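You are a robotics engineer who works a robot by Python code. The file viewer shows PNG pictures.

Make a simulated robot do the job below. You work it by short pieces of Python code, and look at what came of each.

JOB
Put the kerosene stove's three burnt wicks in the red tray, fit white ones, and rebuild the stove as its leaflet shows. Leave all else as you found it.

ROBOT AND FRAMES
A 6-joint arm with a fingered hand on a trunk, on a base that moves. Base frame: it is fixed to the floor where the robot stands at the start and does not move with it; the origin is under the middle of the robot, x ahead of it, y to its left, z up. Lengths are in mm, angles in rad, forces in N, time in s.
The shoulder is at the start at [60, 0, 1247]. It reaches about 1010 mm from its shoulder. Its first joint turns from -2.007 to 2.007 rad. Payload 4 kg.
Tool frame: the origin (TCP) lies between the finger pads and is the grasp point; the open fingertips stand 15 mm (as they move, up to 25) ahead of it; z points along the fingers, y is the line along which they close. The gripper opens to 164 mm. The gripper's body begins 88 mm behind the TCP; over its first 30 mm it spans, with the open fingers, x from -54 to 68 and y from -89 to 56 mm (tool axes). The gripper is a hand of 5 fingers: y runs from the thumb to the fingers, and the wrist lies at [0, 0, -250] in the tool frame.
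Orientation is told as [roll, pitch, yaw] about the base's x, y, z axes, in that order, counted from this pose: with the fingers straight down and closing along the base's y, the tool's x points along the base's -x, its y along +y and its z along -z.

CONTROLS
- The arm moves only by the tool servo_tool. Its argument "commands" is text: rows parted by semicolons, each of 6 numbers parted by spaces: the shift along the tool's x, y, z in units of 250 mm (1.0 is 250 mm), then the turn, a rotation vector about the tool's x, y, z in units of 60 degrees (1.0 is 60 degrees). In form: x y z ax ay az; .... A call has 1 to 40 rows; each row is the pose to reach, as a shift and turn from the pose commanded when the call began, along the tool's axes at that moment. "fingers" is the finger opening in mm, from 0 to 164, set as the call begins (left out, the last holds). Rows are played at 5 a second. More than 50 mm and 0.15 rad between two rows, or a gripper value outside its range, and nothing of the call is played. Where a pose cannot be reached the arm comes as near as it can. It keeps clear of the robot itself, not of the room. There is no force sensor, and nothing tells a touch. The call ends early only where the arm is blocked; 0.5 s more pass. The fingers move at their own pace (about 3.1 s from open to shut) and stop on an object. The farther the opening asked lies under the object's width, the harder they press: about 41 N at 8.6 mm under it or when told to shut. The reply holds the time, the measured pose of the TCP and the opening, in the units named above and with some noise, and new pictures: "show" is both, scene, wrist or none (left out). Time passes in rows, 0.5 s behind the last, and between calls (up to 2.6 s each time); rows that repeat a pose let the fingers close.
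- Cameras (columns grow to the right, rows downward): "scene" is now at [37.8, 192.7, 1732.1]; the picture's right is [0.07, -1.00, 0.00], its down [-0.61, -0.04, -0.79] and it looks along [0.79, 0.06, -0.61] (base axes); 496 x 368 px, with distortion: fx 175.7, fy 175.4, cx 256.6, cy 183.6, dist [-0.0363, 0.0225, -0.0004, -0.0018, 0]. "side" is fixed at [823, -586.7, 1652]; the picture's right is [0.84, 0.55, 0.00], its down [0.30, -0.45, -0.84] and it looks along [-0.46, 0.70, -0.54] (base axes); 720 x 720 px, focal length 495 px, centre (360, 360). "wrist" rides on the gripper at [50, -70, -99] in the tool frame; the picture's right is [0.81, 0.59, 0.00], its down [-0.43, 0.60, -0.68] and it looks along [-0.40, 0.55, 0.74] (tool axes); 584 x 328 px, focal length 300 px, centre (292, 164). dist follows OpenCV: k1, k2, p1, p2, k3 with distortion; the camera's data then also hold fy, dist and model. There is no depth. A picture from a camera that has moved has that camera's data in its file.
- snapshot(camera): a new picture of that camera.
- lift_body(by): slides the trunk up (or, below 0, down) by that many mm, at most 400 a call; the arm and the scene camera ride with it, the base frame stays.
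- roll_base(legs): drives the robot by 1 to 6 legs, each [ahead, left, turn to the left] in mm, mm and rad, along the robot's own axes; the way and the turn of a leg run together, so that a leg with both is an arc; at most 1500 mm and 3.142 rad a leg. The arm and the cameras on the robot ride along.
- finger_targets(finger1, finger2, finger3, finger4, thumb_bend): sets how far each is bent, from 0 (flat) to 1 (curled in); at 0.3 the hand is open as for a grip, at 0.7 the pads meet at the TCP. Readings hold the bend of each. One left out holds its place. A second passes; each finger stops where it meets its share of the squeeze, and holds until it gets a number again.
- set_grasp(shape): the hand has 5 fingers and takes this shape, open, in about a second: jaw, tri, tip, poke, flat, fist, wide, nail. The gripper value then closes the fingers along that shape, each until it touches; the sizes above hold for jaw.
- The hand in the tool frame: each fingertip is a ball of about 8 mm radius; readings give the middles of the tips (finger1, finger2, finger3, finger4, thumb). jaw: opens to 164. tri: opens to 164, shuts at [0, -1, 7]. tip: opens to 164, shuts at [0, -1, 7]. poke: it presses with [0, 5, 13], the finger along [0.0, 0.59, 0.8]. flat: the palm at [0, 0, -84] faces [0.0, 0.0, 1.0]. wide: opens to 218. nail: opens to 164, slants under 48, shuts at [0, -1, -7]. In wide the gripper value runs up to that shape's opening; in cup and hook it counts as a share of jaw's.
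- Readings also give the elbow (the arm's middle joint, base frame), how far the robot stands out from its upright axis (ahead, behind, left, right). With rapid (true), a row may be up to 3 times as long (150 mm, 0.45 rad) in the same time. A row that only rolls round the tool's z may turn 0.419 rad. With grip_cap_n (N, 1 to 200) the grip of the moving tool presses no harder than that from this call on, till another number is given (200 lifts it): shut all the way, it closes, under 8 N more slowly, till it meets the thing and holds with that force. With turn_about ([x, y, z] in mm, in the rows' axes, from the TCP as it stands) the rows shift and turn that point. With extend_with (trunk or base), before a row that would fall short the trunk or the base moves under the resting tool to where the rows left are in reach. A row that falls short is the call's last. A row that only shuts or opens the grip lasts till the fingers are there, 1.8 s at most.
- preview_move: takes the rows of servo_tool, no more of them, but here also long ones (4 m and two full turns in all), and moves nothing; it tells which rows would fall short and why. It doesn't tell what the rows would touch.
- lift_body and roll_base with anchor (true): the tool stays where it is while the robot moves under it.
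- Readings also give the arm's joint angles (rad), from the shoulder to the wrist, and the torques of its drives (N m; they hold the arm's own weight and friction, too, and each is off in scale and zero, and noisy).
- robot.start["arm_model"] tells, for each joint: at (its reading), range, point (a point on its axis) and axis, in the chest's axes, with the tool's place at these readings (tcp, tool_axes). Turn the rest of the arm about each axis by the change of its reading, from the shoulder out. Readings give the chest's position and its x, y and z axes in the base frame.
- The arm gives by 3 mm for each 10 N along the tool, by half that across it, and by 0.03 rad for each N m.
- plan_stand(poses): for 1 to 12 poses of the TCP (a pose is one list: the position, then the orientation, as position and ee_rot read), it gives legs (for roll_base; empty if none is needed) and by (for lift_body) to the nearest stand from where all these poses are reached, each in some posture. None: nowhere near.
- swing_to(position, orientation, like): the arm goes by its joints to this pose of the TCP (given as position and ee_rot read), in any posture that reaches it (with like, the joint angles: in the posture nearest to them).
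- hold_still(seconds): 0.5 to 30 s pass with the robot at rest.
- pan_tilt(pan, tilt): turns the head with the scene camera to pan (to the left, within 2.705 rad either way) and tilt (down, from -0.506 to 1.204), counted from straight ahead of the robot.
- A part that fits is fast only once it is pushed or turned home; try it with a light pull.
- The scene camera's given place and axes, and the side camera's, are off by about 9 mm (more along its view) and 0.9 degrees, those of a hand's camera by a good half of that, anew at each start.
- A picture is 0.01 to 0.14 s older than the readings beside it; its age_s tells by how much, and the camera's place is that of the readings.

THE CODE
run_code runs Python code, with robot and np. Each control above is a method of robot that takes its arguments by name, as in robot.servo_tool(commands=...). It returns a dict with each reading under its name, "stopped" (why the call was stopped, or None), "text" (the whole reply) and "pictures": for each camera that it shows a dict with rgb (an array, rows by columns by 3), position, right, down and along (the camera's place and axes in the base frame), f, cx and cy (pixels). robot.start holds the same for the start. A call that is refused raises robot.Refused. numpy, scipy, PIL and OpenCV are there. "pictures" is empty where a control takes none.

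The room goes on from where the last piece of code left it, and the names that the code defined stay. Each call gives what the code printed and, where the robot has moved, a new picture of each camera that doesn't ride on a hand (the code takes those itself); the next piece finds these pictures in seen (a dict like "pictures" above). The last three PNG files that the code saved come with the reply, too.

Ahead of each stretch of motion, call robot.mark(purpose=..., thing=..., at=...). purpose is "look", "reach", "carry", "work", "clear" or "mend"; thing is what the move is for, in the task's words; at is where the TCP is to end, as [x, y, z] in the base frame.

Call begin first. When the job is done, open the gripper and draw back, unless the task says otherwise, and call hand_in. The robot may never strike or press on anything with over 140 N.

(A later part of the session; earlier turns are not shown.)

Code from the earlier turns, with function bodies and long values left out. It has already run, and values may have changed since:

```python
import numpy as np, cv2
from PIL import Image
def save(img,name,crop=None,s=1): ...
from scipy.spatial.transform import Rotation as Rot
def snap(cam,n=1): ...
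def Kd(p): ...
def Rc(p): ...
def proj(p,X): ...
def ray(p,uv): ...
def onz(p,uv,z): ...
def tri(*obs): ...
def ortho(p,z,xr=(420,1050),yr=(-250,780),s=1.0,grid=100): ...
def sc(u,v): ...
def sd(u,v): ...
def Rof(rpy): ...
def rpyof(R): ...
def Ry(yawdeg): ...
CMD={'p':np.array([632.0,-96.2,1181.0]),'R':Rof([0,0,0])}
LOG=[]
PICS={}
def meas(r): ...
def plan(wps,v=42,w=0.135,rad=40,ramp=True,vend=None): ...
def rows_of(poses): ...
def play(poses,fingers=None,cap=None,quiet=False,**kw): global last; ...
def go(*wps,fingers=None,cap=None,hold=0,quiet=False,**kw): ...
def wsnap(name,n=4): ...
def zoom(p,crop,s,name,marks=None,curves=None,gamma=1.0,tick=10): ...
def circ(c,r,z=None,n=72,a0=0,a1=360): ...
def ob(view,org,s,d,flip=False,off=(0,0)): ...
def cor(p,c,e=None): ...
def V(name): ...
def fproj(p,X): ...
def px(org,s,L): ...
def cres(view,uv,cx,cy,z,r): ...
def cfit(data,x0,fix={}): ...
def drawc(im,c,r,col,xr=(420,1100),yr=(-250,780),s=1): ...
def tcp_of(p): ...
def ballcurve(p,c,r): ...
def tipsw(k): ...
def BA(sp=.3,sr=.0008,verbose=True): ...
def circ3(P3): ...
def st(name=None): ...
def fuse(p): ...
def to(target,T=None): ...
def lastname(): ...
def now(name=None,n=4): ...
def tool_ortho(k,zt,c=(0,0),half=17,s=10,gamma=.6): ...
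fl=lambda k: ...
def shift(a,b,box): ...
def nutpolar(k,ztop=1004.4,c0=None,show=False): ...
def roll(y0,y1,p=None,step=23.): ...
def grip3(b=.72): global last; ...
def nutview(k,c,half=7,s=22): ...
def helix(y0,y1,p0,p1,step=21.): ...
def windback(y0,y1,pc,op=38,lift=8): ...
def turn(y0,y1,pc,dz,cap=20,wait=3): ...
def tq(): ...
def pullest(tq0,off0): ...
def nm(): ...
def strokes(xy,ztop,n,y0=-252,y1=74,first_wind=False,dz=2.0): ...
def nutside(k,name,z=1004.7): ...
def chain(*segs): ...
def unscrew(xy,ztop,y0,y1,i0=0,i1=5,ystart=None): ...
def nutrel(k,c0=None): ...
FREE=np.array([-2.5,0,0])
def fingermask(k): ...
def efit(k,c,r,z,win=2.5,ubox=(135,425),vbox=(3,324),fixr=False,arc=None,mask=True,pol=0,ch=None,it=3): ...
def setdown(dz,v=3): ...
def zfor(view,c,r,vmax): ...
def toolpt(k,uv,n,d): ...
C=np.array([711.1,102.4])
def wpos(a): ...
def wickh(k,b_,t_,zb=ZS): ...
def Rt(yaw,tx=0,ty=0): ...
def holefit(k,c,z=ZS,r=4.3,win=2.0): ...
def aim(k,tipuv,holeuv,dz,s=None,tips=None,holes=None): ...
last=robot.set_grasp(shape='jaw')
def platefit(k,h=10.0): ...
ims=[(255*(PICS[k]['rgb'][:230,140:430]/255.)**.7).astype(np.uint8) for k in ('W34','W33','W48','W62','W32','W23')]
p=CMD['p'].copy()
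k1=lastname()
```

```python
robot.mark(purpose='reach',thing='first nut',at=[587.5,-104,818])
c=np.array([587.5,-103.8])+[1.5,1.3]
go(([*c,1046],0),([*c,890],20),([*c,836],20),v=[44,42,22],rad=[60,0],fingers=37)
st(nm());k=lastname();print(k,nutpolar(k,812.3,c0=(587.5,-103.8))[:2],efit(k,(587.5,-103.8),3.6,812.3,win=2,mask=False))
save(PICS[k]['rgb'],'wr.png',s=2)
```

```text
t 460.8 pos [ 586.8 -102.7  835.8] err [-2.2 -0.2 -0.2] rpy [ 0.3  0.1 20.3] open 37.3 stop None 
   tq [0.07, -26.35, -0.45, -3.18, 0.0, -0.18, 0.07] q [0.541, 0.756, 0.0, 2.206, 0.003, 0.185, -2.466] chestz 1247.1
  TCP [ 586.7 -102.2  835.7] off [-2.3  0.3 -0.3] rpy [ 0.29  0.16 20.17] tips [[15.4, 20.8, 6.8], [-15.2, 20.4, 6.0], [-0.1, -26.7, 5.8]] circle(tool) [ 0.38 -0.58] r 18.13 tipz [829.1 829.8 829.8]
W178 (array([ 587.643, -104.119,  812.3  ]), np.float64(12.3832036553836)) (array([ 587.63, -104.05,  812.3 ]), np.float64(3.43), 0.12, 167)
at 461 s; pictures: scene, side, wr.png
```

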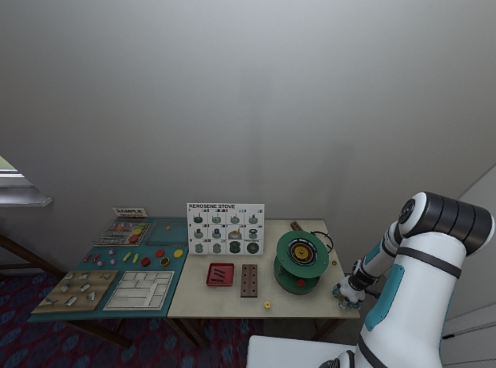

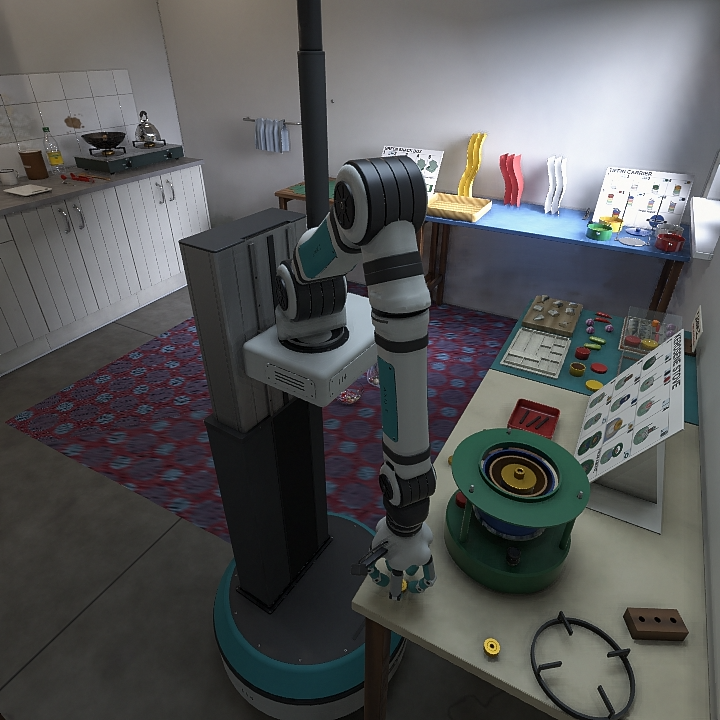

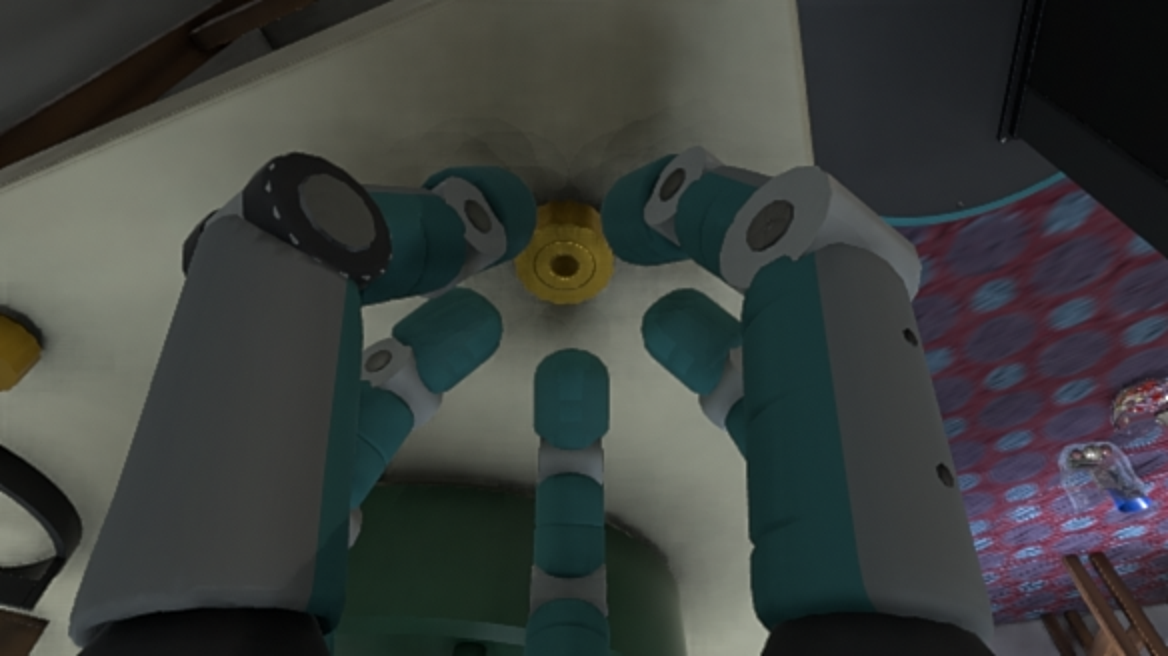

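```python
STUD={'B':np.array([815.9,100.4]),'R':np.array([656.6,12.6]),'L':np.array([661.1,194.8])}
def picknut(xy):
    p=to((xy[0],xy[1],817.6));go(p,v=9,quiet=True);now(nm())
    p=to((xy[0],xy[1],815.8))
    play([(p+[0,0,z],CMD['R']) for z in (1.5,0.7,0,0)],fingers=10,cap=20)
    st(nm());return lastname()
def nutinhand(k,h=3.5):
    T=PICS[k]['T'];a=efit(k,T,3.5,T[2]-h,win=2,mask=False);b=nutpolar(k,T[2]-h,c0=T[:2]*1.0)
    print(k,'bore rel',(a[0]-T).round(2),a[1:],'rim rel',(b[0]-T).round(2),'r %.2f'%b[1]);return (a[0]-T)
kg=picknut((587.6,-104.1));Tg=PICS[kg]['T'].copy();hn=Tg[2]-812.3;print(hn);rel=nutinhand(kg,hn)
robot.mark(purpose='carry',thing='first nut to its stud',at=[656.6,12.6,1028])
p=CMD['p'].copy();c=STUD['R']+[1.6,0.3]
go((p+[0,0,60],28),([598,-88,1040],52),([*c,1045],64),[*c,1028],v=[26,44,38,12],rad=[25,45,10])
st(nm());k=lastname();print(k);rel=nutinhand(k,hn)
print('rim',efit(k,C,120,989.5,win=3,fixr=True),'collar',efit(k,C,72,999.5,win=2))
zoom(V(k),(140,0,430,230),4,'wr.png',gamma=.6,curves=[circ(STUD['R'],3,1001,n=16),circ(STUD['R'],4,989.5,n=16),circ(STUD['R'],6.5,880,n=24),circ((710.6,102.6),120,989.5,n=180)]);
```

```text
t 463.5 pos [ 587.9 -104.3  817.3] err [-1.917 -0.733  1.272] rpy [ 0.3  0.1 20.3] open 24.7 stop None 
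   tq [0.17, -26.74, -0.28, -2.61, 0.08, -0.08, 0.0] q [0.545, 0.812, 0.0, 2.178, 0.003, 0.155, -2.471] chestz 1247.1
  TCP [ 587.2 -103.9  817. ] off [-2.6 -0.3  1. ] rpy [ 0.34  0.16 20.23] tips [[9.8, 14.8, 4.4], [-10.4, 13.7, 4.7], [0.6, -17.2, 4.6]] circle(tool) [0.47 0.16] r 9.36 tipz [812.7 812.4 812.3]
4.710514229410592
W180 bore rel [-0.4  -0.59 -4.71] (np.float64(3.28), 0.14, 168) rim rel [-0.45 -0.22 -4.71] r 12.02
t 466.5 pos [ 657.    13.6 1029.5] err [-1.2  0.7  1.5] rpy [ 0.   0.2 64.1] open 24.8 stop None 
   tq [0.51, -20.96, -0.27, -9.04, 0.17, -0.25, 0.02] q [0.201, 0.258, 0.0, 2.234, -0.003, 0.649, -2.887] chestz 1246.6
  TCP [ 657.2   13.5 1029.3] off [-1.   0.6  1.3] rpy [ 0.03  0.15 64.05] tips [[9.8, 14.8, 4.4], [-10.4, 13.7, 4.7], [0.6, -17.2, 4.6]] circle(tool) [0.47 0.16] r 9.36 tipz [1024.9 1024.6 1024.7]
W181
W181 bore rel [ 0.53 -0.56 -4.71] (np.float64(3.27), 0.08, 167) rim rel [ 0.21 -0.54 -4.71] r 12.25
rim (array([710.25, 102.15, 989.5 ]), np.float64(120.0), 0.13, 34) collar (array([711.27, 102.45, 999.5 ]), np.float64(72.09), 0.12, 39)
at 466 s; pictures: scene, side, wr.png
```

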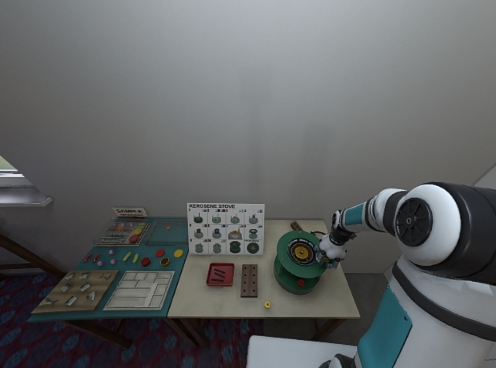

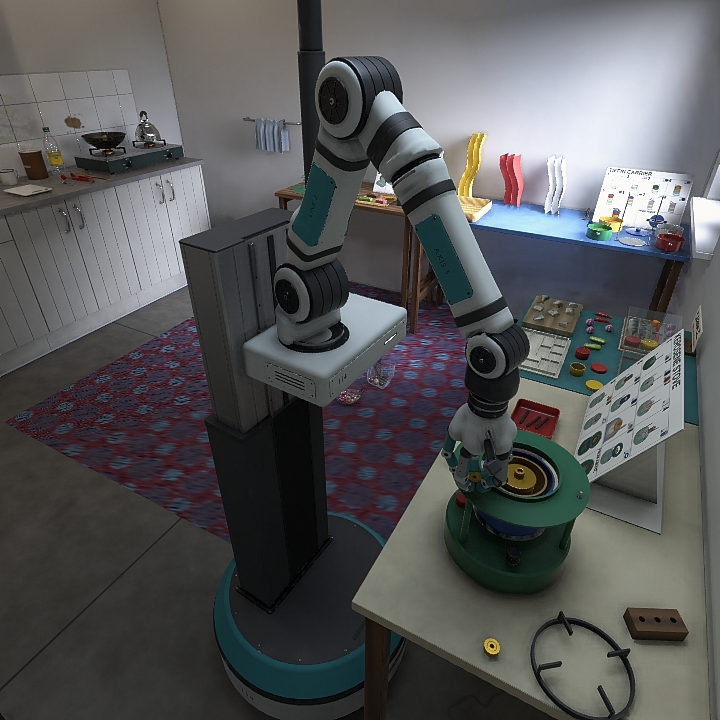

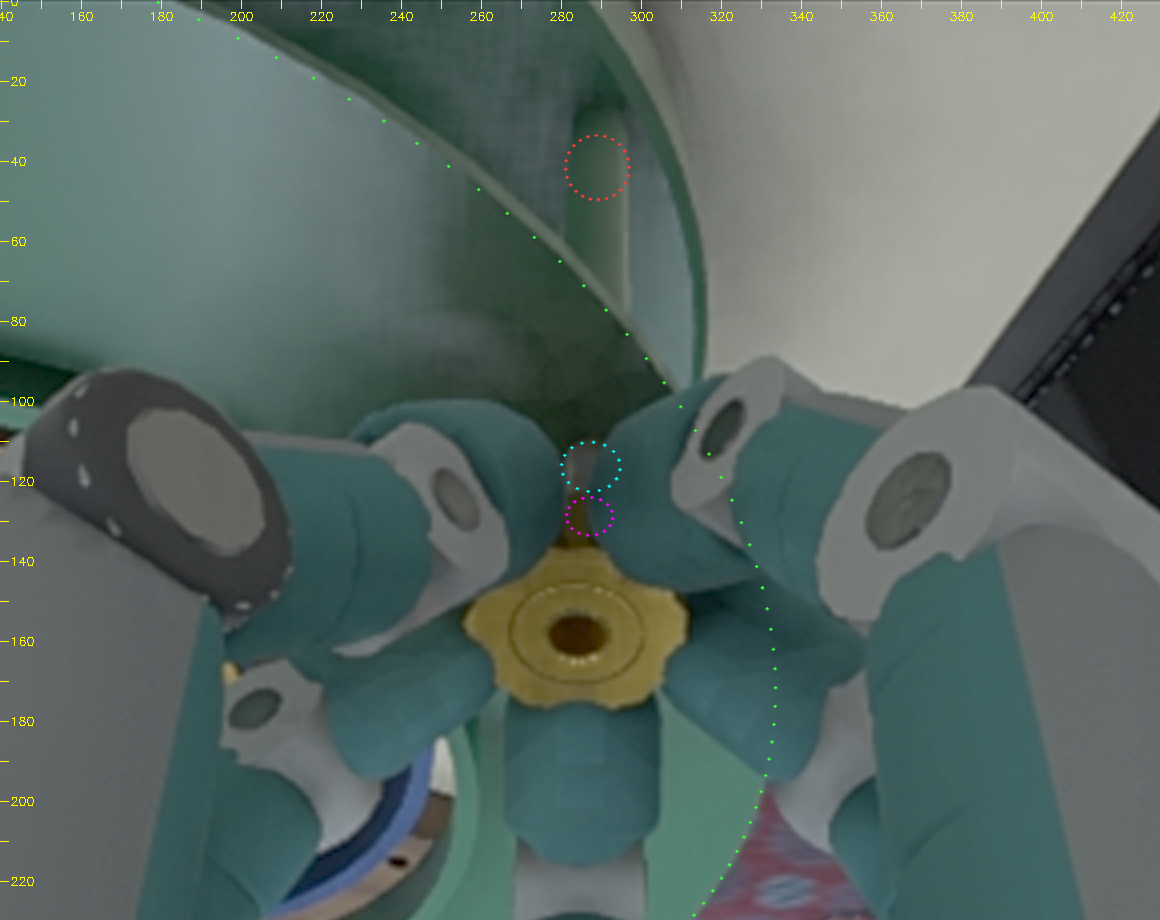

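```python
robot.mark(purpose='carry',thing='first nut onto its stud',at=[656.4,12.8,1015])
tq0=tq();p=CMD['p']+[-0.8,-0.6,0]
play([(p+[0,0,z],CMD['R']) for z in (-3,-6,-8,-10,-12)])
st(nm());k=lastname();print(k,tq()-tq0);nutinhand(k,hn)
a=zoom(V(k),(240,100,330,190),8,None,gamma=.6);b=zoom(V('W181'),(240,100,330,190),8,None,gamma=.6)
Image.fromarray(np.hstack([a,b])).save('o.png')
```

```text
t 468.3 pos [ 655.1   12.4 1017. ] err [-2.3  0.1  1. ] rpy [-0.1  0.2 64.1] open 24.9 stop None 
   tq [1.12, -20.79, -0.47, -7.89, -0.24, 0.03, 0.02] q [0.204, 0.284, 0.0, 2.239, -0.002, 0.616, -2.892] chestz 1246.6
  TCP [ 655.6   11.9 1016.5] off [-1.8 -0.4  0.5] rpy [-0.06  0.13 64.04] tips [[9.8, 14.8, 4.4], [-11.3, 12.6, 4.5], [0.6, -17.2, 4.6]] circle(tool) [0.67 0.1 ] r 9.3 tipz [1012.1 1012.  1011.9]
W182 [ 0.61  0.17 -0.2   1.15 -0.41  0.28  0.  ]
W182 bore rel [ 0.6  -0.46 -4.71] (np.float64(3.32), 0.09, 163) rim rel [ 0.16 -0.11 -4.71] r 12.13
at 468 s; pictures: scene, side, o.png
```

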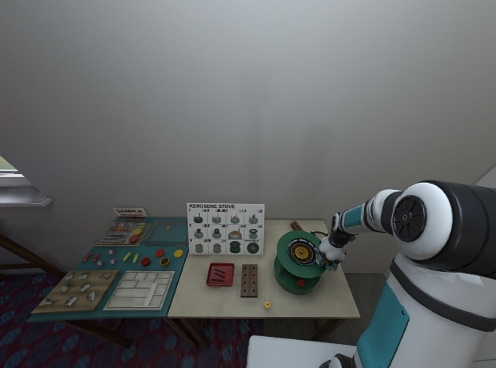

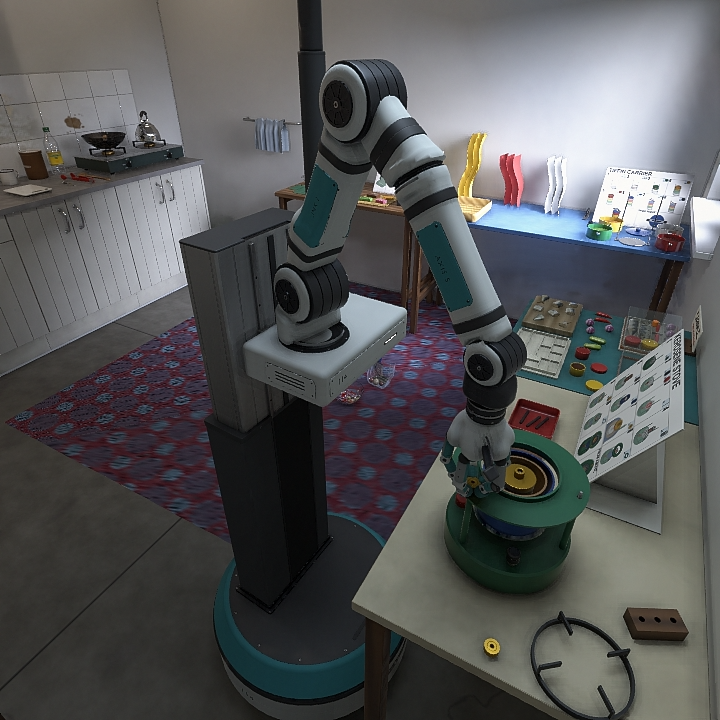

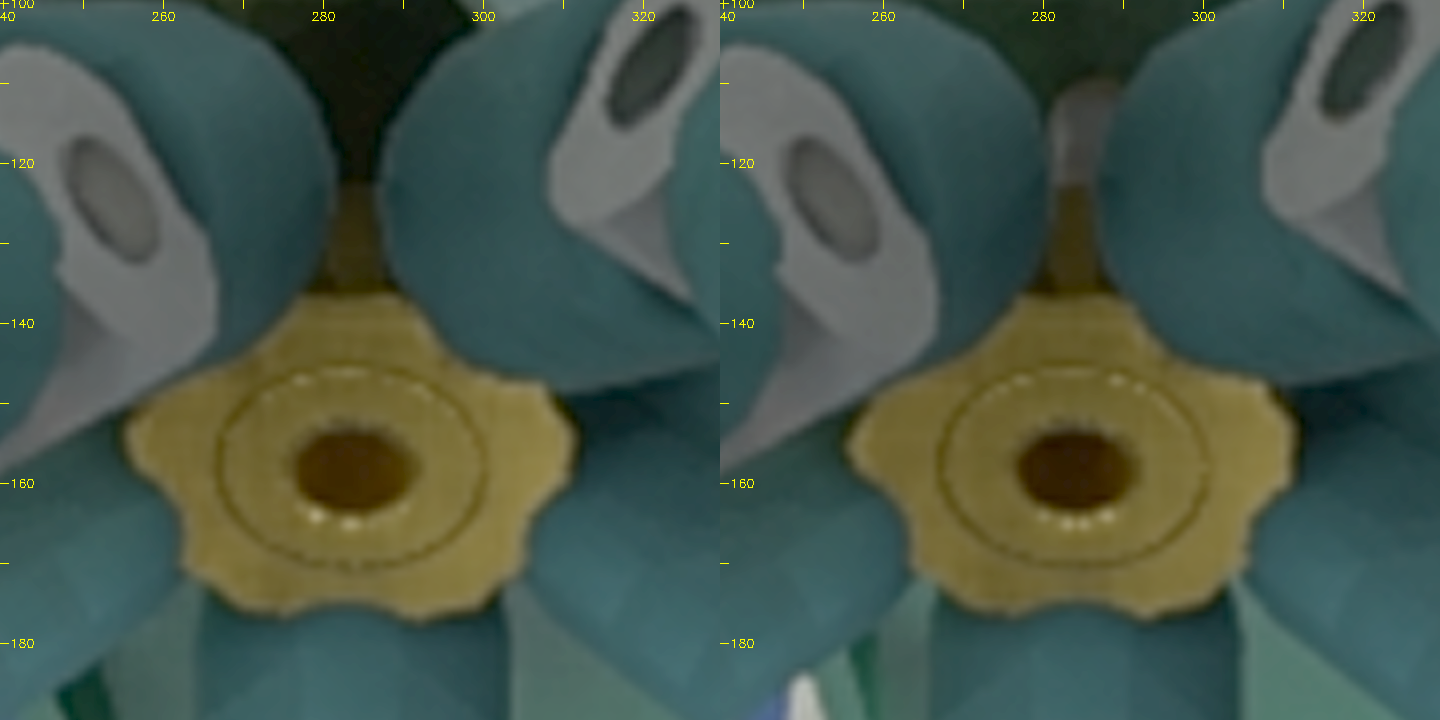

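```python
robot.mark(purpose='work',thing='first nut, screw down',at=[656.6,12.6,1009])
FREE[:]=[-1.6,0,0.3]
tq0=tq()
pc=np.r_[STUD['R'],1012.8]-FREE
play([(0.5*(CMD['p']+pc),CMD['R']),(pc,CMD['R'])],quiet=True)
st(nm());k=lastname();print(k,tq()-tq0,pullest(tq0,FREE));nutinhand(k,hn)
play(helix(64,-264,pc,pc+[0,0,-0.9]))
st(nm());k=lastname();print(k,tq()-tq0,pullest(tq0,FREE));nutinhand(k,hn)
a=zoom(V(k),(240,100,330,190),8,None,gamma=.6);b=zoom(V('W181'),(240,100,330,190),8,None,gamma=.6)
Image.fromarray(np.hstack([a,b])).save('o.png')
```

```text
TCP [ 656.6   12.8 1014.4] off [-1.6  0.2  1.9] rpy [ 0.06  0.18 63.95] tips [[11.3, 13.5, 4.9], [-11.1, 14.1, 5.2], [0.6, -17.2, 4.6]] circle(tool) [-0.26  0.31] r 9.54 tipz [1009.6 1009.2 1009.8]
W183 [-0.13  0.26 -0.02 -1.21 -0.07 -0.53  0.01] (np.float64(-1.0701833381521466), np.float64(-1.6393398604453295))
W183 bore rel [ 0.3  -0.29 -4.71] (np.float64(3.33), 0.12, 174) rim rel [ 0.2  -0.19 -4.71] r 12.43
t 473.0 pos [ 656.4   12.3 1012.1] err [-1.8 -0.3  0.5] rpy [ 0.1 -0.1 96.1] open 24.9 stop None 
   tq [0.53, -19.26, -0.5, -7.88, -0.28, -0.25, 0.02] q [0.206, 0.297, 0.0, 2.236, 0.005, 0.609, 2.827] chestz 1246.6
  TCP [ 656.2   12.8 1012.3] off [-2.   0.2  0.7] rpy [ 0.09 -0.11 96.03] tips [[10.0, 14.5, 5.7], [-11.2, 13.3, 4.9], [0.6, -17.2, 4.6]] circle(tool) [0.18 0.17] r 9.37 tipz [1006.6 1007.5 1007.7]
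W184 [-0.59  1.53 -0.03  0.01 -0.04 -0.28  0.  ] (np.float64(-3.628975860633259), np.float64(-0.422973793738106))
W184 bore rel [ 0.51  0.08 -4.71] (np.float64(3.33), 0.1, 156) rim rel [ 0.35  0.02 -4.71] r 12.44
at 473 s; pictures: scene, side, o.png
```

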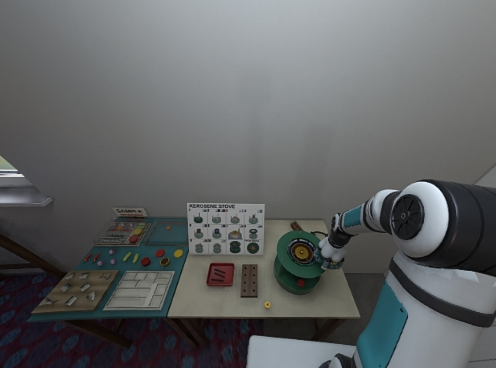

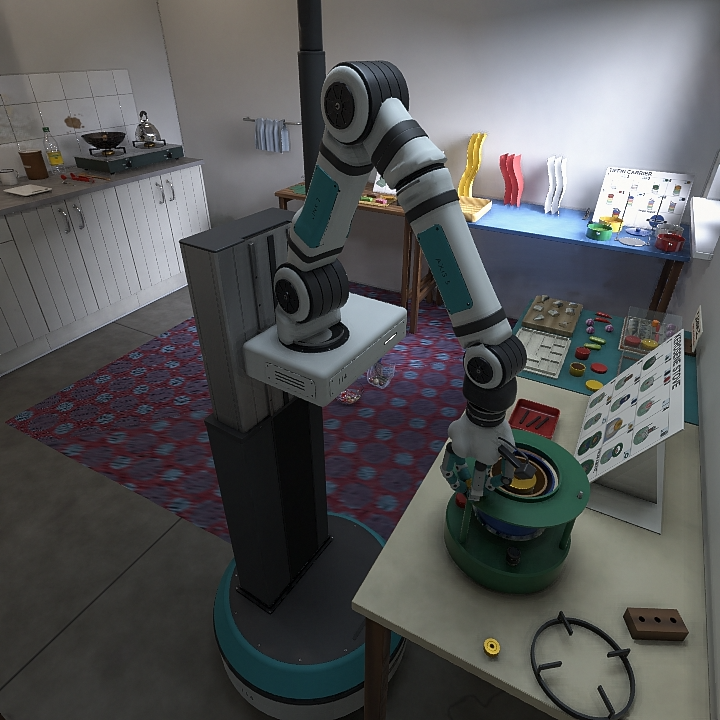

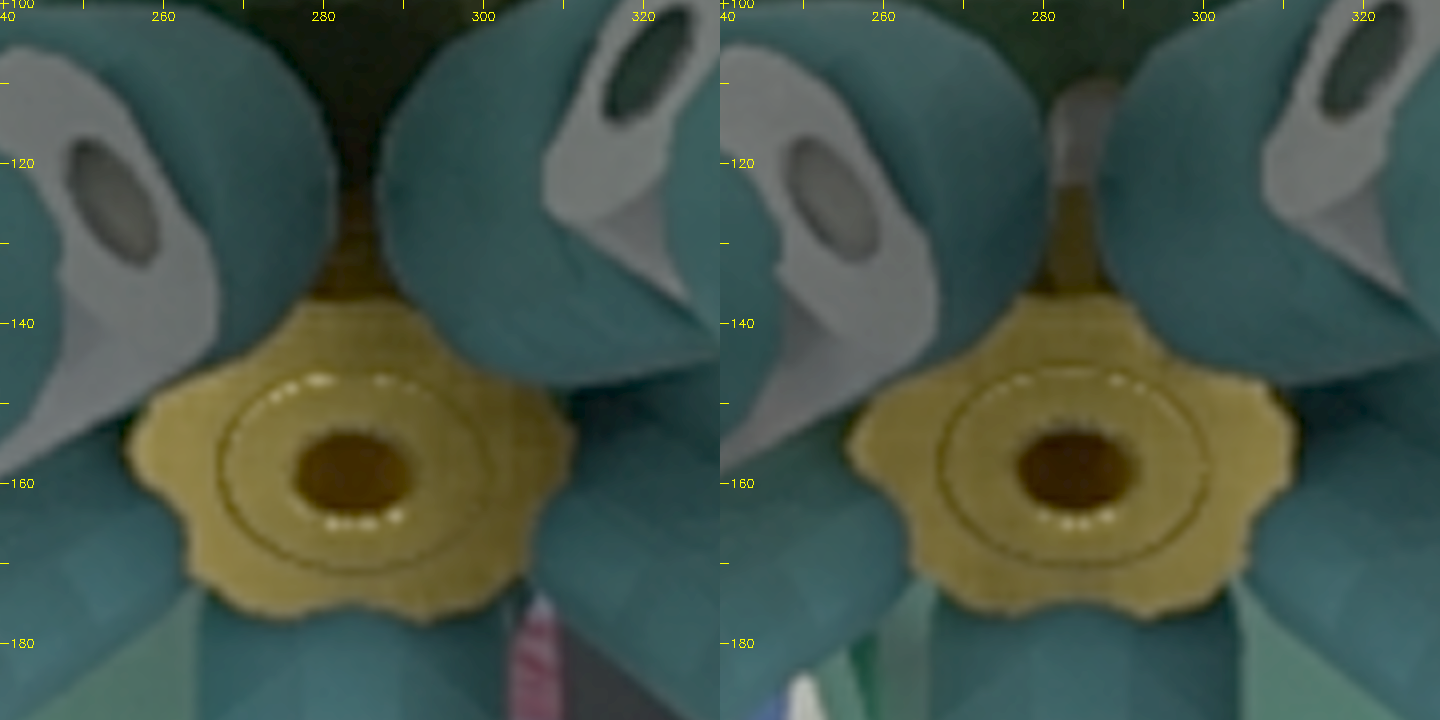

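```python
def nutz(k,xy):
    # height at which the nut's top centre lies over the stud
    c_,r_,*_=nutpolar(k,1006.,c0=np.array(xy,float));p=V(k);d=c_-p['position'];e1=d[:2]/np.linalg.norm(d[:2])
    s_=((xy-p['position'][:2])@e1)/(d[:2]@e1);X=p['position']+s_*d
    return X[2],r_*s_,np.cross(np.r_[e1,0],np.r_[X[:2]-xy,0])[2]
xy=STUD['R'];y0,y1=64,-264
windback(y1,y0,np.r_[xy,1011.3]-FREE,op=34);k=nm();now(k);print(k,PICS[k]['T'].round(1),'z,r,lat',np.round(nutz(k,xy),2))
z=nutz(k,xy)[0]
a=nutview(k,np.r_[xy,z]);b=zoom(V(k),(240,110,330,190),308/80,None,gamma=.6)
Image.fromarray(np.hstack([a,b[:308]])).resize((1300,612)).save('o.png')
for kk in ('W37','W40','W42','W44','W46'): print(kk,np.round(nutz(kk,xy),2))
```

```text
t 478.5 pos [ 656.8   13.6 1012.9] err [-1.4  1.   1.9] rpy [ 0.2  0.3 64.1] open 34.2 stop None 
   tq [-0.03, -20.62, -0.4, -8.45, 0.24, -0.25, 0.05] q [0.202, 0.3, 0.0, 2.236, -0.005, 0.609, -2.885] chestz 1246.6
W185 [ 656.2   12.7 1012. ] z,r,lat [1008.79   12.64   -0.23]
W185 el 48.0 stud edge -3.14 far wall 2.82 gap 5.95 depth 6.22
W37 [1004.61   12.85   -0.09]
W40 [1005.99   12.59   -0.04]
W42 [1006.22   12.8    -0.26]
W44 [1007.09   12.7     0.51]
W46 [1008.84   12.61   -0.38]
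at 478 s; pictures: scene, side, o.png
```

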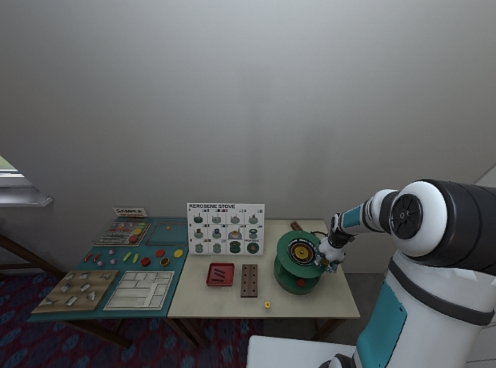

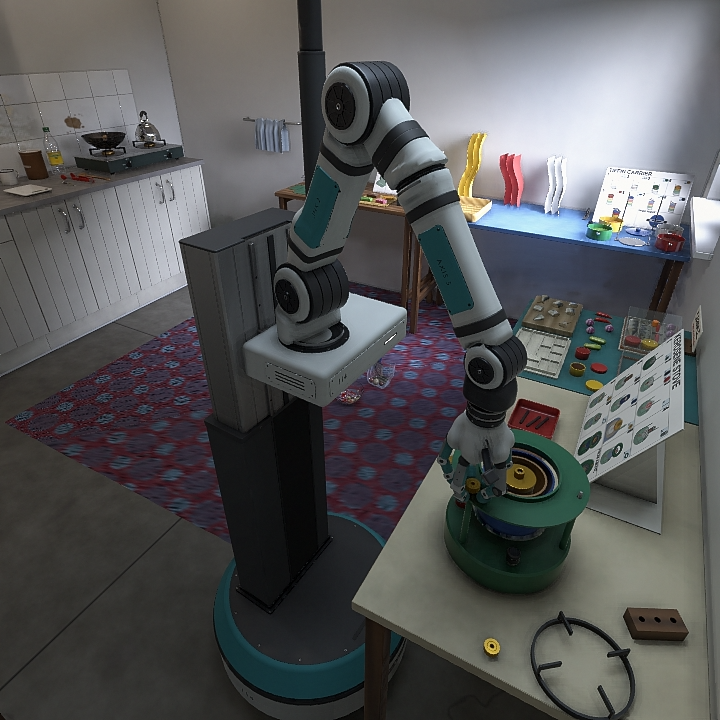

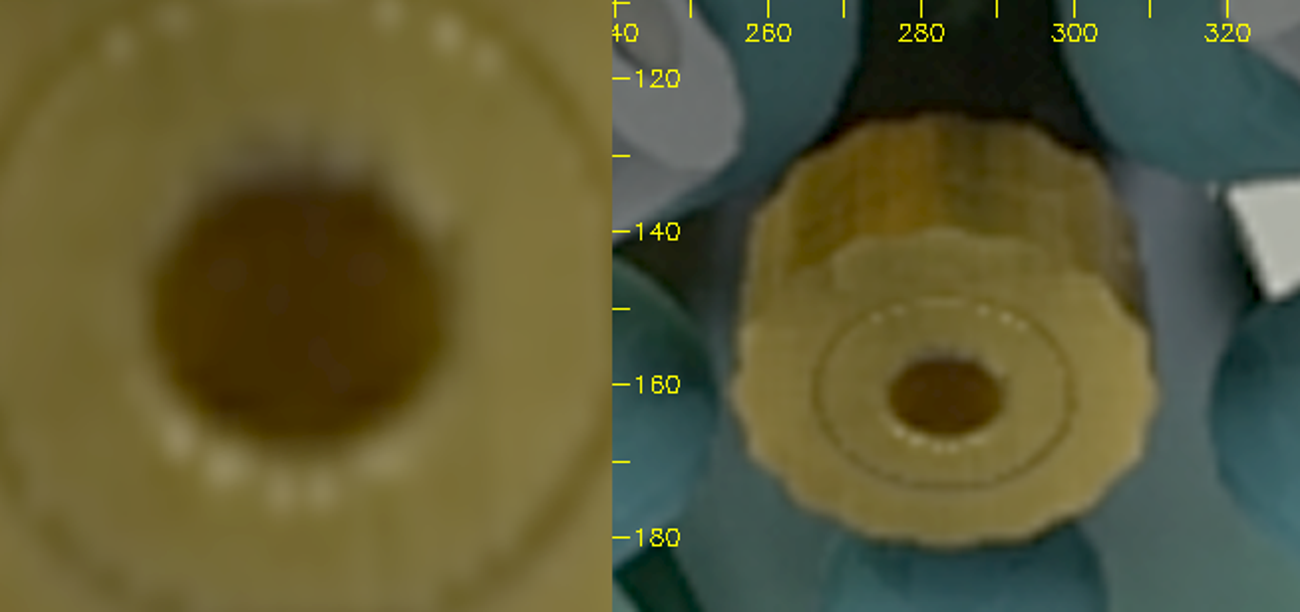

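```python
def stroke(xy,ztop,y0,y1,dz=-1.2,back=True,op=34):
    T=PICS[lastname()]['T'];off0=T-CMD['p'];tq0=tq();FREE[:]=.65*FREE+.35*off0*[1,1,.5]
    zc=max(ztop+3.2,1008.6);pc=np.r_[xy,zc]-FREE
    turn(y0,y1,pc,max(dz,1008.2-zc));k=nm();now(k);F,d_=pullest(tq0,FREE)
    p,R=meas(last);print('  stroke',k,'pull %.1f give %.1f'%(F,d_),'T',PICS[k]['T'].round(1),'tq7',last['joint torques'][6],'dyaw %.2f'%np.degrees(Rot.from_matrix(R@CMD['R'].T).as_rotvec())[2],'open',last['opening'],last['stopped'])
    if back and not last['stopped']:
        windback(y1,y0,np.r_[xy,max(ztop+3.2-.9,1010.0)]-FREE,op=op);k=nm();now(k);z,r_,lat=nutz(k,xy);print('  released',k,PICS[k]['T'].round(1),'nut z %.2f r %.2f lat %.2f'%(z,r_,lat))
        return k,z
    return k,None
ims=[]
for zt in (1008.3,1007.4):
    k,z=stroke(xy,zt,y0,y1);ims.append(nutview(k,np.r_[xy,z]))
ims+= [nutview(kk,np.r_[xy,nutz(kk,xy)[0]]) for kk in ('W42','W40','W37')]
Image.fromarray(np.hstack(ims)).save('o.png')
```

```text
t 483.6 pos [ 656.4   12.5 1009.2] err [-1.943 -0.059 -0.728] rpy [ 0.3  0.1 95.9] open 21.3 stop None 
   tq [0.37, -21.96, -0.21, -10.0, -0.19, -0.36, 0.02] q [0.204, 0.307, 0.0, 2.234, -0.003, 0.604, 2.838] chestz 1246.6
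  stroke W186 pull 3.8 give 0.9 T [ 656.7   12.7 1009.4] tq7 0.02 dyaw -0.09 open 21.3 None
t 488.9 pos [ 657.4   11.8 1011. ] err [-0.943 -0.759  0.772] rpy [ 0.   0.3 64.1] open 34.3 stop None 
   tq [0.65, -20.4, -0.43, -8.04, 0.22, -0.32, 0.03] q [0.202, 0.302, 0.0, 2.234, -0.007, 0.606, -2.887] chestz 1246.6
  released W187 [ 657.2   11.8 1011.5] nut z 1007.53 r 12.67 lat 0.07
W187 el 47.9 stud edge -3.27 far wall 2.68 gap 5.95 depth 6.21
t 494.0 pos [ 657.    12.9 1010.4] err [-1.134  0.046  1.472] rpy [ 0.2 -0.3 95.7] open 18.0 stop None 
   tq [0.96, -20.29, -0.64, -7.52, -0.08, 0.47, 0.06] q [0.206, 0.305, 0.0, 2.234, 0.009, 0.604, 2.831] chestz 1246.6
  stroke W188 pull 2.8 give -0.7 T [ 656.9   12.5 1010.1] tq7 0.06 dyaw -0.26 open 18.0 None
t 499.6 pos [ 656.5   13.2 1009.9] err [-1.634  0.346  0.372] rpy [-0.1 -0.1 63.9] open 35.1 stop None 
   tq [-0.33, -19.87, -0.28, -8.09, 0.18, -0.21, 0.06] q [0.204, 0.3, 0.0, 2.239, 0.002, 0.599, -2.892] chestz 1246.6
  released W189 [ 656.5   12.8 1010. ] nut z 1005.91 r 12.64 lat -0.41
W189 el 48.1 stud edge -1.41 far wall 3.14 gap 4.55 depth 4.68
W42 el 47.8 stud edge -2.18 far wall 3.59 gap 5.77 depth 5.98
W40 el 48.1 stud edge -1.18 far wall 3.23 gap 4.41 depth 4.53
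W37 el 52.9 stud edge 0.18 far wall 3.55 gap 3.36 depth 3.98
at 500 s; pictures: scene, side, o.png
```

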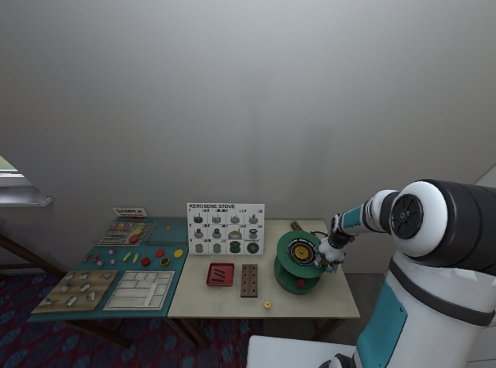

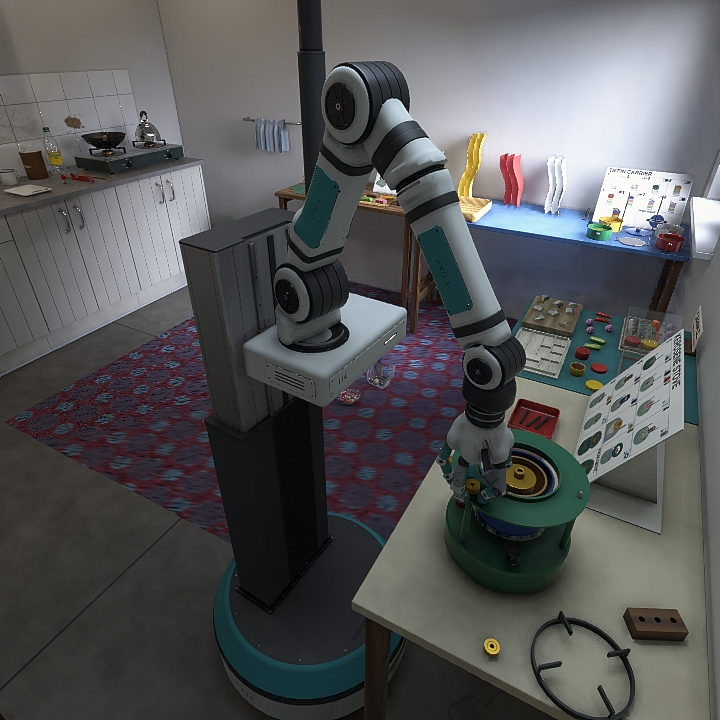

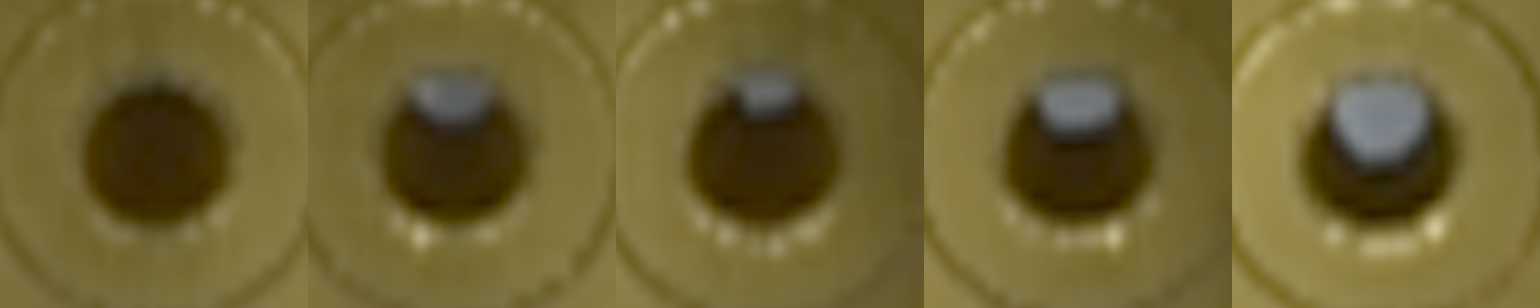

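```python
k,z=stroke(xy,1006.0,y0,y1);ims=[nutview(k,np.r_[xy,z])]
ims+= [nutview(kk,np.r_[xy,nutz(kk,xy)[0]]) for kk in ('W40','W38','W37')]
Image.fromarray(np.hstack(ims)).save('o.png')
```

```text
t 504.7 pos [ 657.2   12.7 1007.3] err [-0.953 -0.092 -0.509] rpy [ 0.1 -0.1 96. ] open 25.3 stop None 
   tq [0.82, -21.59, -0.62, -7.13, -0.36, 0.14, 0.12] q [0.204, 0.309, 0.0, 2.236, 0.005, 0.597, 2.831] chestz 1246.6
  stroke W190 pull 2.9 give 0.2 T [ 657.1   12.6 1008. ] tq7 0.12 dyaw -0.03 open 25.3 None
t 509.1 pos [ 656.8   13.4 1009.6] err [-1.353  0.608 -0.009] rpy [ 0.1  0.3 63.8] open 34.7 stop None 
   tq [0.47, -21.09, -0.33, -7.82, 0.21, -0.21, 0.07] q [0.201, 0.305, 0.0, 2.236, -0.007, 0.602, -2.88] chestz 1246.6
  released W191 [ 657.2   13.5 1010.1] nut z 1006.26 r 12.63 lat -0.76
W191 el 48.3 stud edge -0.82 far wall 3.14 gap 3.95 depth 4.05
W40 el 48.1 stud edge -1.18 far wall 3.23 gap 4.41 depth 4.53
W38 el 48.0 stud edge -0.32 far wall 3.59 gap 3.91 depth 3.95
W37 el 52.9 stud edge 0.18 far wall 3.55 gap 3.36 depth 3.98
at 509 s; pictures: scene, side, o.png
```

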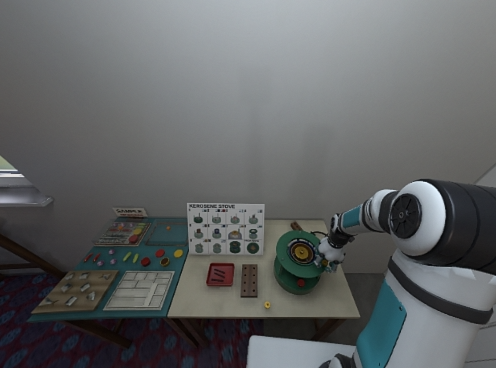

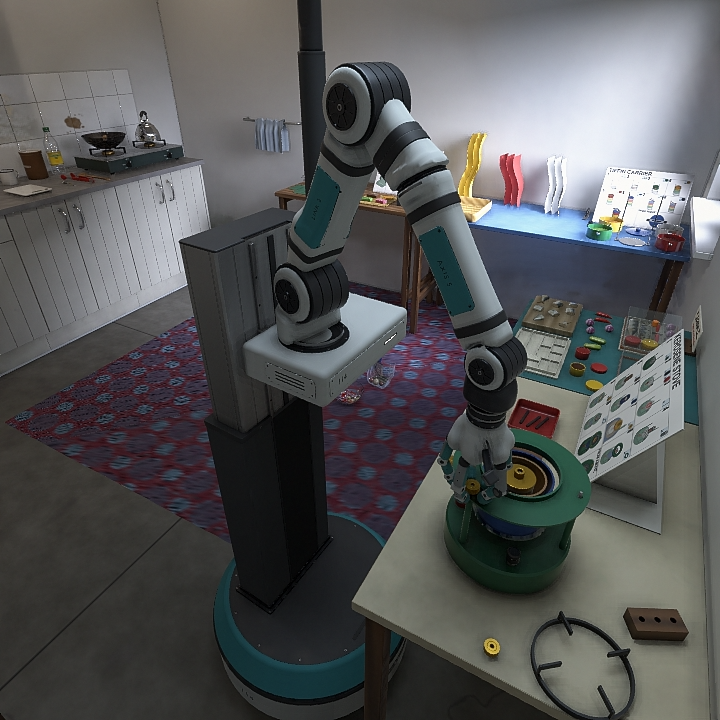

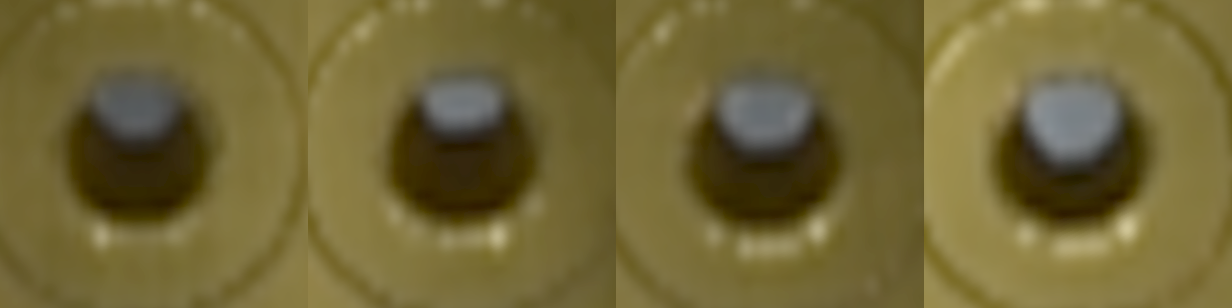

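```python
def tightstate(tag=''):
    p,R=meas(last);print('  ',tag,'tq7',last['joint torques'][6],'dyaw %.2f'%np.degrees(Rot.from_matrix(R@CMD['R'].T).as_rotvec())[2],'err',(p-CMD['p']).round(1),'open',last['opening'],last['stopped'])
pc=np.r_[xy,1008.6]-FREE
turn(64,-146,pc,-0.3);tightstate();k=nm();now(k)
a=nutview(k,np.r_[xy,nutz(k,xy)[0]]);b=zoom(V(k),(240,110,330,190),308/80,None,gamma=.6)
Image.fromarray(np.hstack([a,b[:308]])).resize((1300,612)).save('o.png')
```

```text
t 512.4 pos [ 655.9   13.2 1008.6] err [-2.253  0.408  0.691] rpy [   0.     0.2 -145.5] open 22.2 stop None 
   tq [0.84, -22.09, -0.39, -9.94, -0.01, -0.41, 0.23] q [0.204, 0.304, 0.0, 2.243, 0.005, 0.593, 0.759] chestz 1246.5
    tq7 0.23 dyaw 0.53 err [-2.3  0.4  0.7] open 22.2 None
W192 el 48.0 stud edge -0.50 far wall 3.18 gap 3.68 depth 3.70
at 512 s; pictures: scene, side, o.png
```

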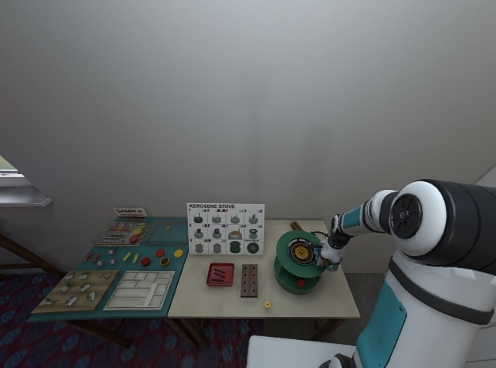

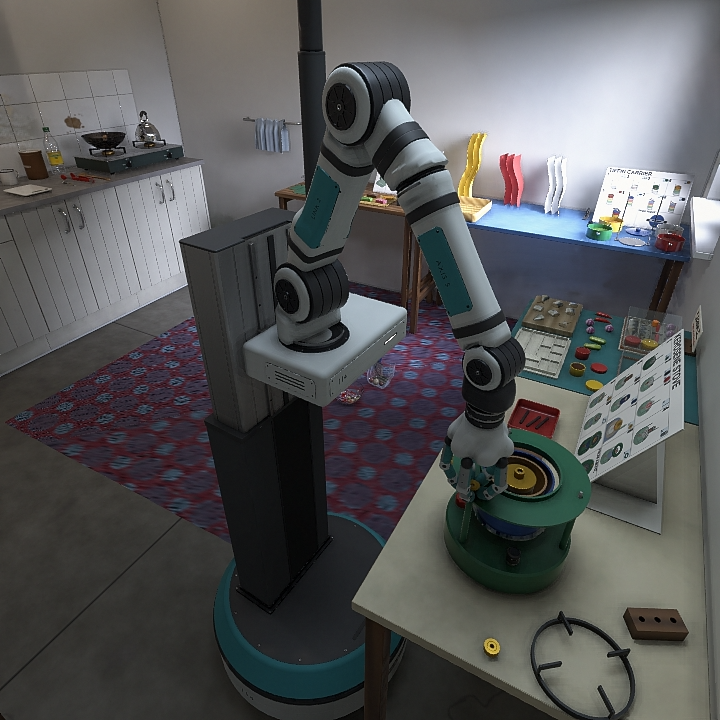

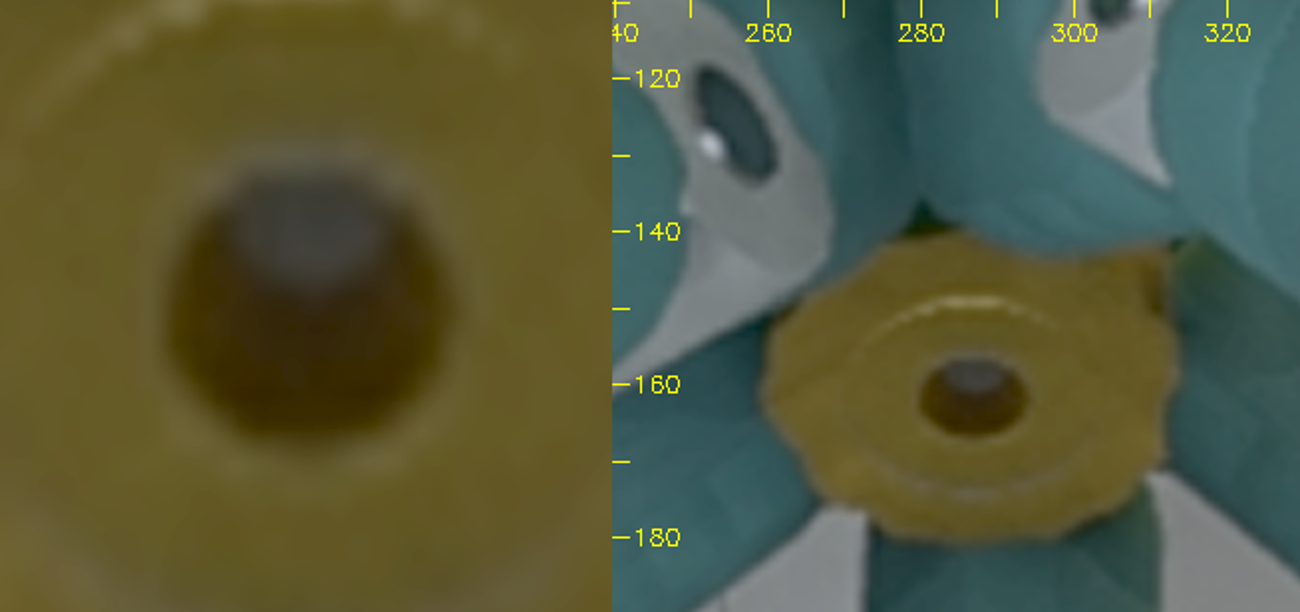

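```python
def knurl(k,xy,show=False,n=None):
    z=nutz(k,xy)[0];c_,r_,a,res,w=nutpolar(k,z,c0=np.array(xy,float));ok=abs(res)<.7
    H={m:(res*ok*np.exp(1j*m*a)).sum()/ok.sum() for m in range(8,30)};m=max(H,key=lambda q:abs(H[q])) if n is None else n
    return m,round(abs(H[m]),3),round(np.degrees(np.angle(H[m]))/m,2)
for kk in ('W37','W38','W185','W187','W189','W191','W192'): print(kk,knurl(kk,xy))
```

```text
W37 (16, np.float64(0.077), np.float64(-0.63))
W38 (16, np.float64(0.057), np.float64(-0.42))
W185 (16, np.float64(0.088), np.float64(5.46))
W187 (16, np.float64(0.091), np.float64(-8.35))
W189 (16, np.float64(0.084), np.float64(2.72))
W191 (16, np.float64(0.079), np.float64(10.72))
W192 (16, np.float64(0.082), np.float64(-2.08))
at 512 s; pictures: none, as the robot has not moved
```

```python
play([(CMD['p'].copy(),Ry(y)) for y in (-157,-168,-179)],quiet=True);tightstate();k=nm();now(k);print(knurl(k,xy,n=16),PICS[k]['T'].round(1))
a=nutview(k,np.r_[xy,nutz(k,xy)[0]]);b=zoom(V(k),(240,110,330,190),308/80,None,gamma=.6)
Image.fromarray(np.hstack([a,b[:308]])).resize((1300,612)).save('o.png')
```

```text
tq7 0.07 dyaw -0.11 err [0.1 0.5 1.1] open 19.3 None
(16, np.float64(0.05), np.float64(-6.33)) [ 658.1   13.3 1009.4]
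W193 el 47.1 stud edge 2.64 far wall 3.32 gap 0.68 depth 0.36
at 514 s; pictures: scene, side, o.png
```

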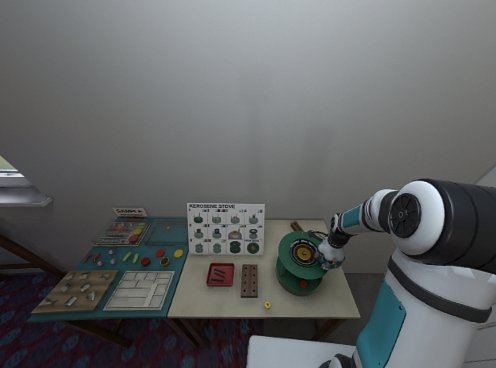

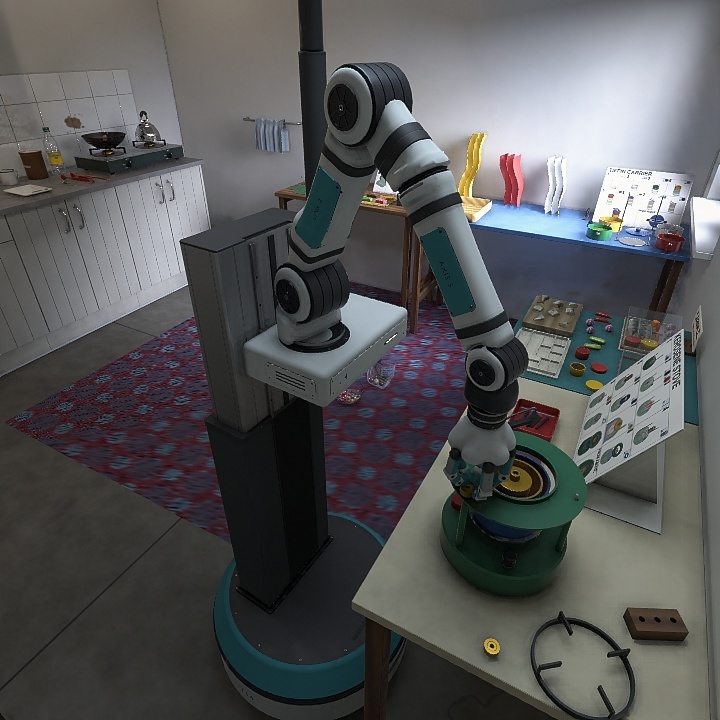

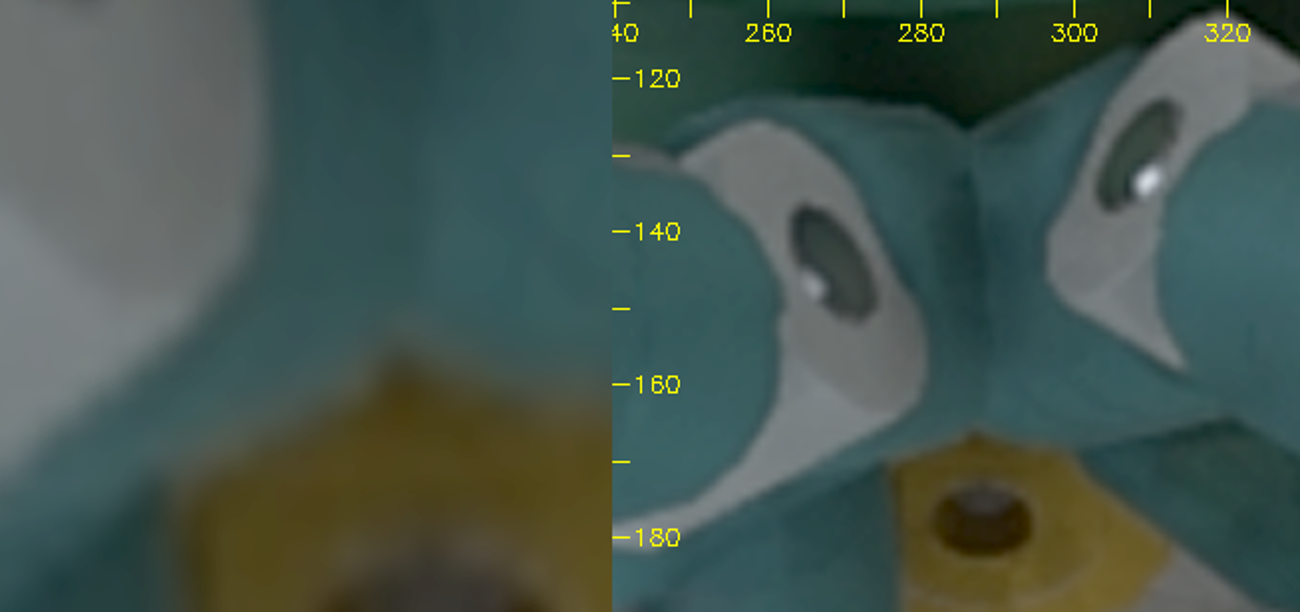

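```python
save(PICS[k]['rgb'],'wr.png',s=2)
print(last['fingertips'],last['bend'],last['joint torques'])
nb=onz(V(k),(288,177.7),1004.6);print('nut',nb,'T',PICS[k]['T'])
PICS['Sh']=snap('side',12)
for s_ in ('Sg','Sh'):
    print(s_,'tank',efit(s_,(708,100) if s_=='Sh' else C,114,857,win=6,ubox=(0,720),vbox=(0,720),arc=(200,350)),'rim',efit(s_,(706,100) if s_=='Sh' else C,120,989.5,win=7,ubox=(0,720),vbox=(0,720),arc=(270,60),fixr=True))
a=zoom(V('Sg'),(440,410,600,600),4.5,None,gamma=.7);b=zoom(V('Sh'),(440,410,600,600),4.5,None,gamma=.7)
Image.fromarray(np.hstack([a,b])).save('o.png')
```

```text
[[7.9, 0.3, 1.3], [9.5, 8.5, 4.3], [-14.8, -2.5, -0.5], [-7.1, -8.2, 1.3], [0.1, -5.8, -0.6]] [0.72, 0.69, 0.73, 0.72, 0.67] [2.08, -19.23, -0.2, -6.53, -0.99, 0.42, 0.07]
nut [ 652.536    2.489 1004.6  ] T [ 658.086   13.252 1009.444]
Sg tank (array([710.45, 109.27, 857.  ]), np.float64(120.96), 0.23, 28) rim (array([710.36, 102.53, 989.5 ]), np.float64(120.0), 0.22, 41)
Sh tank (array([706.47,  98.07, 857.  ]), np.float64(119.5), 0.22, 32) rim (array([706.7 ,  94.87, 989.5 ]), np.float64(120.0), 0.2, 39)
at 514 s; pictures: wr.png, o.png
```

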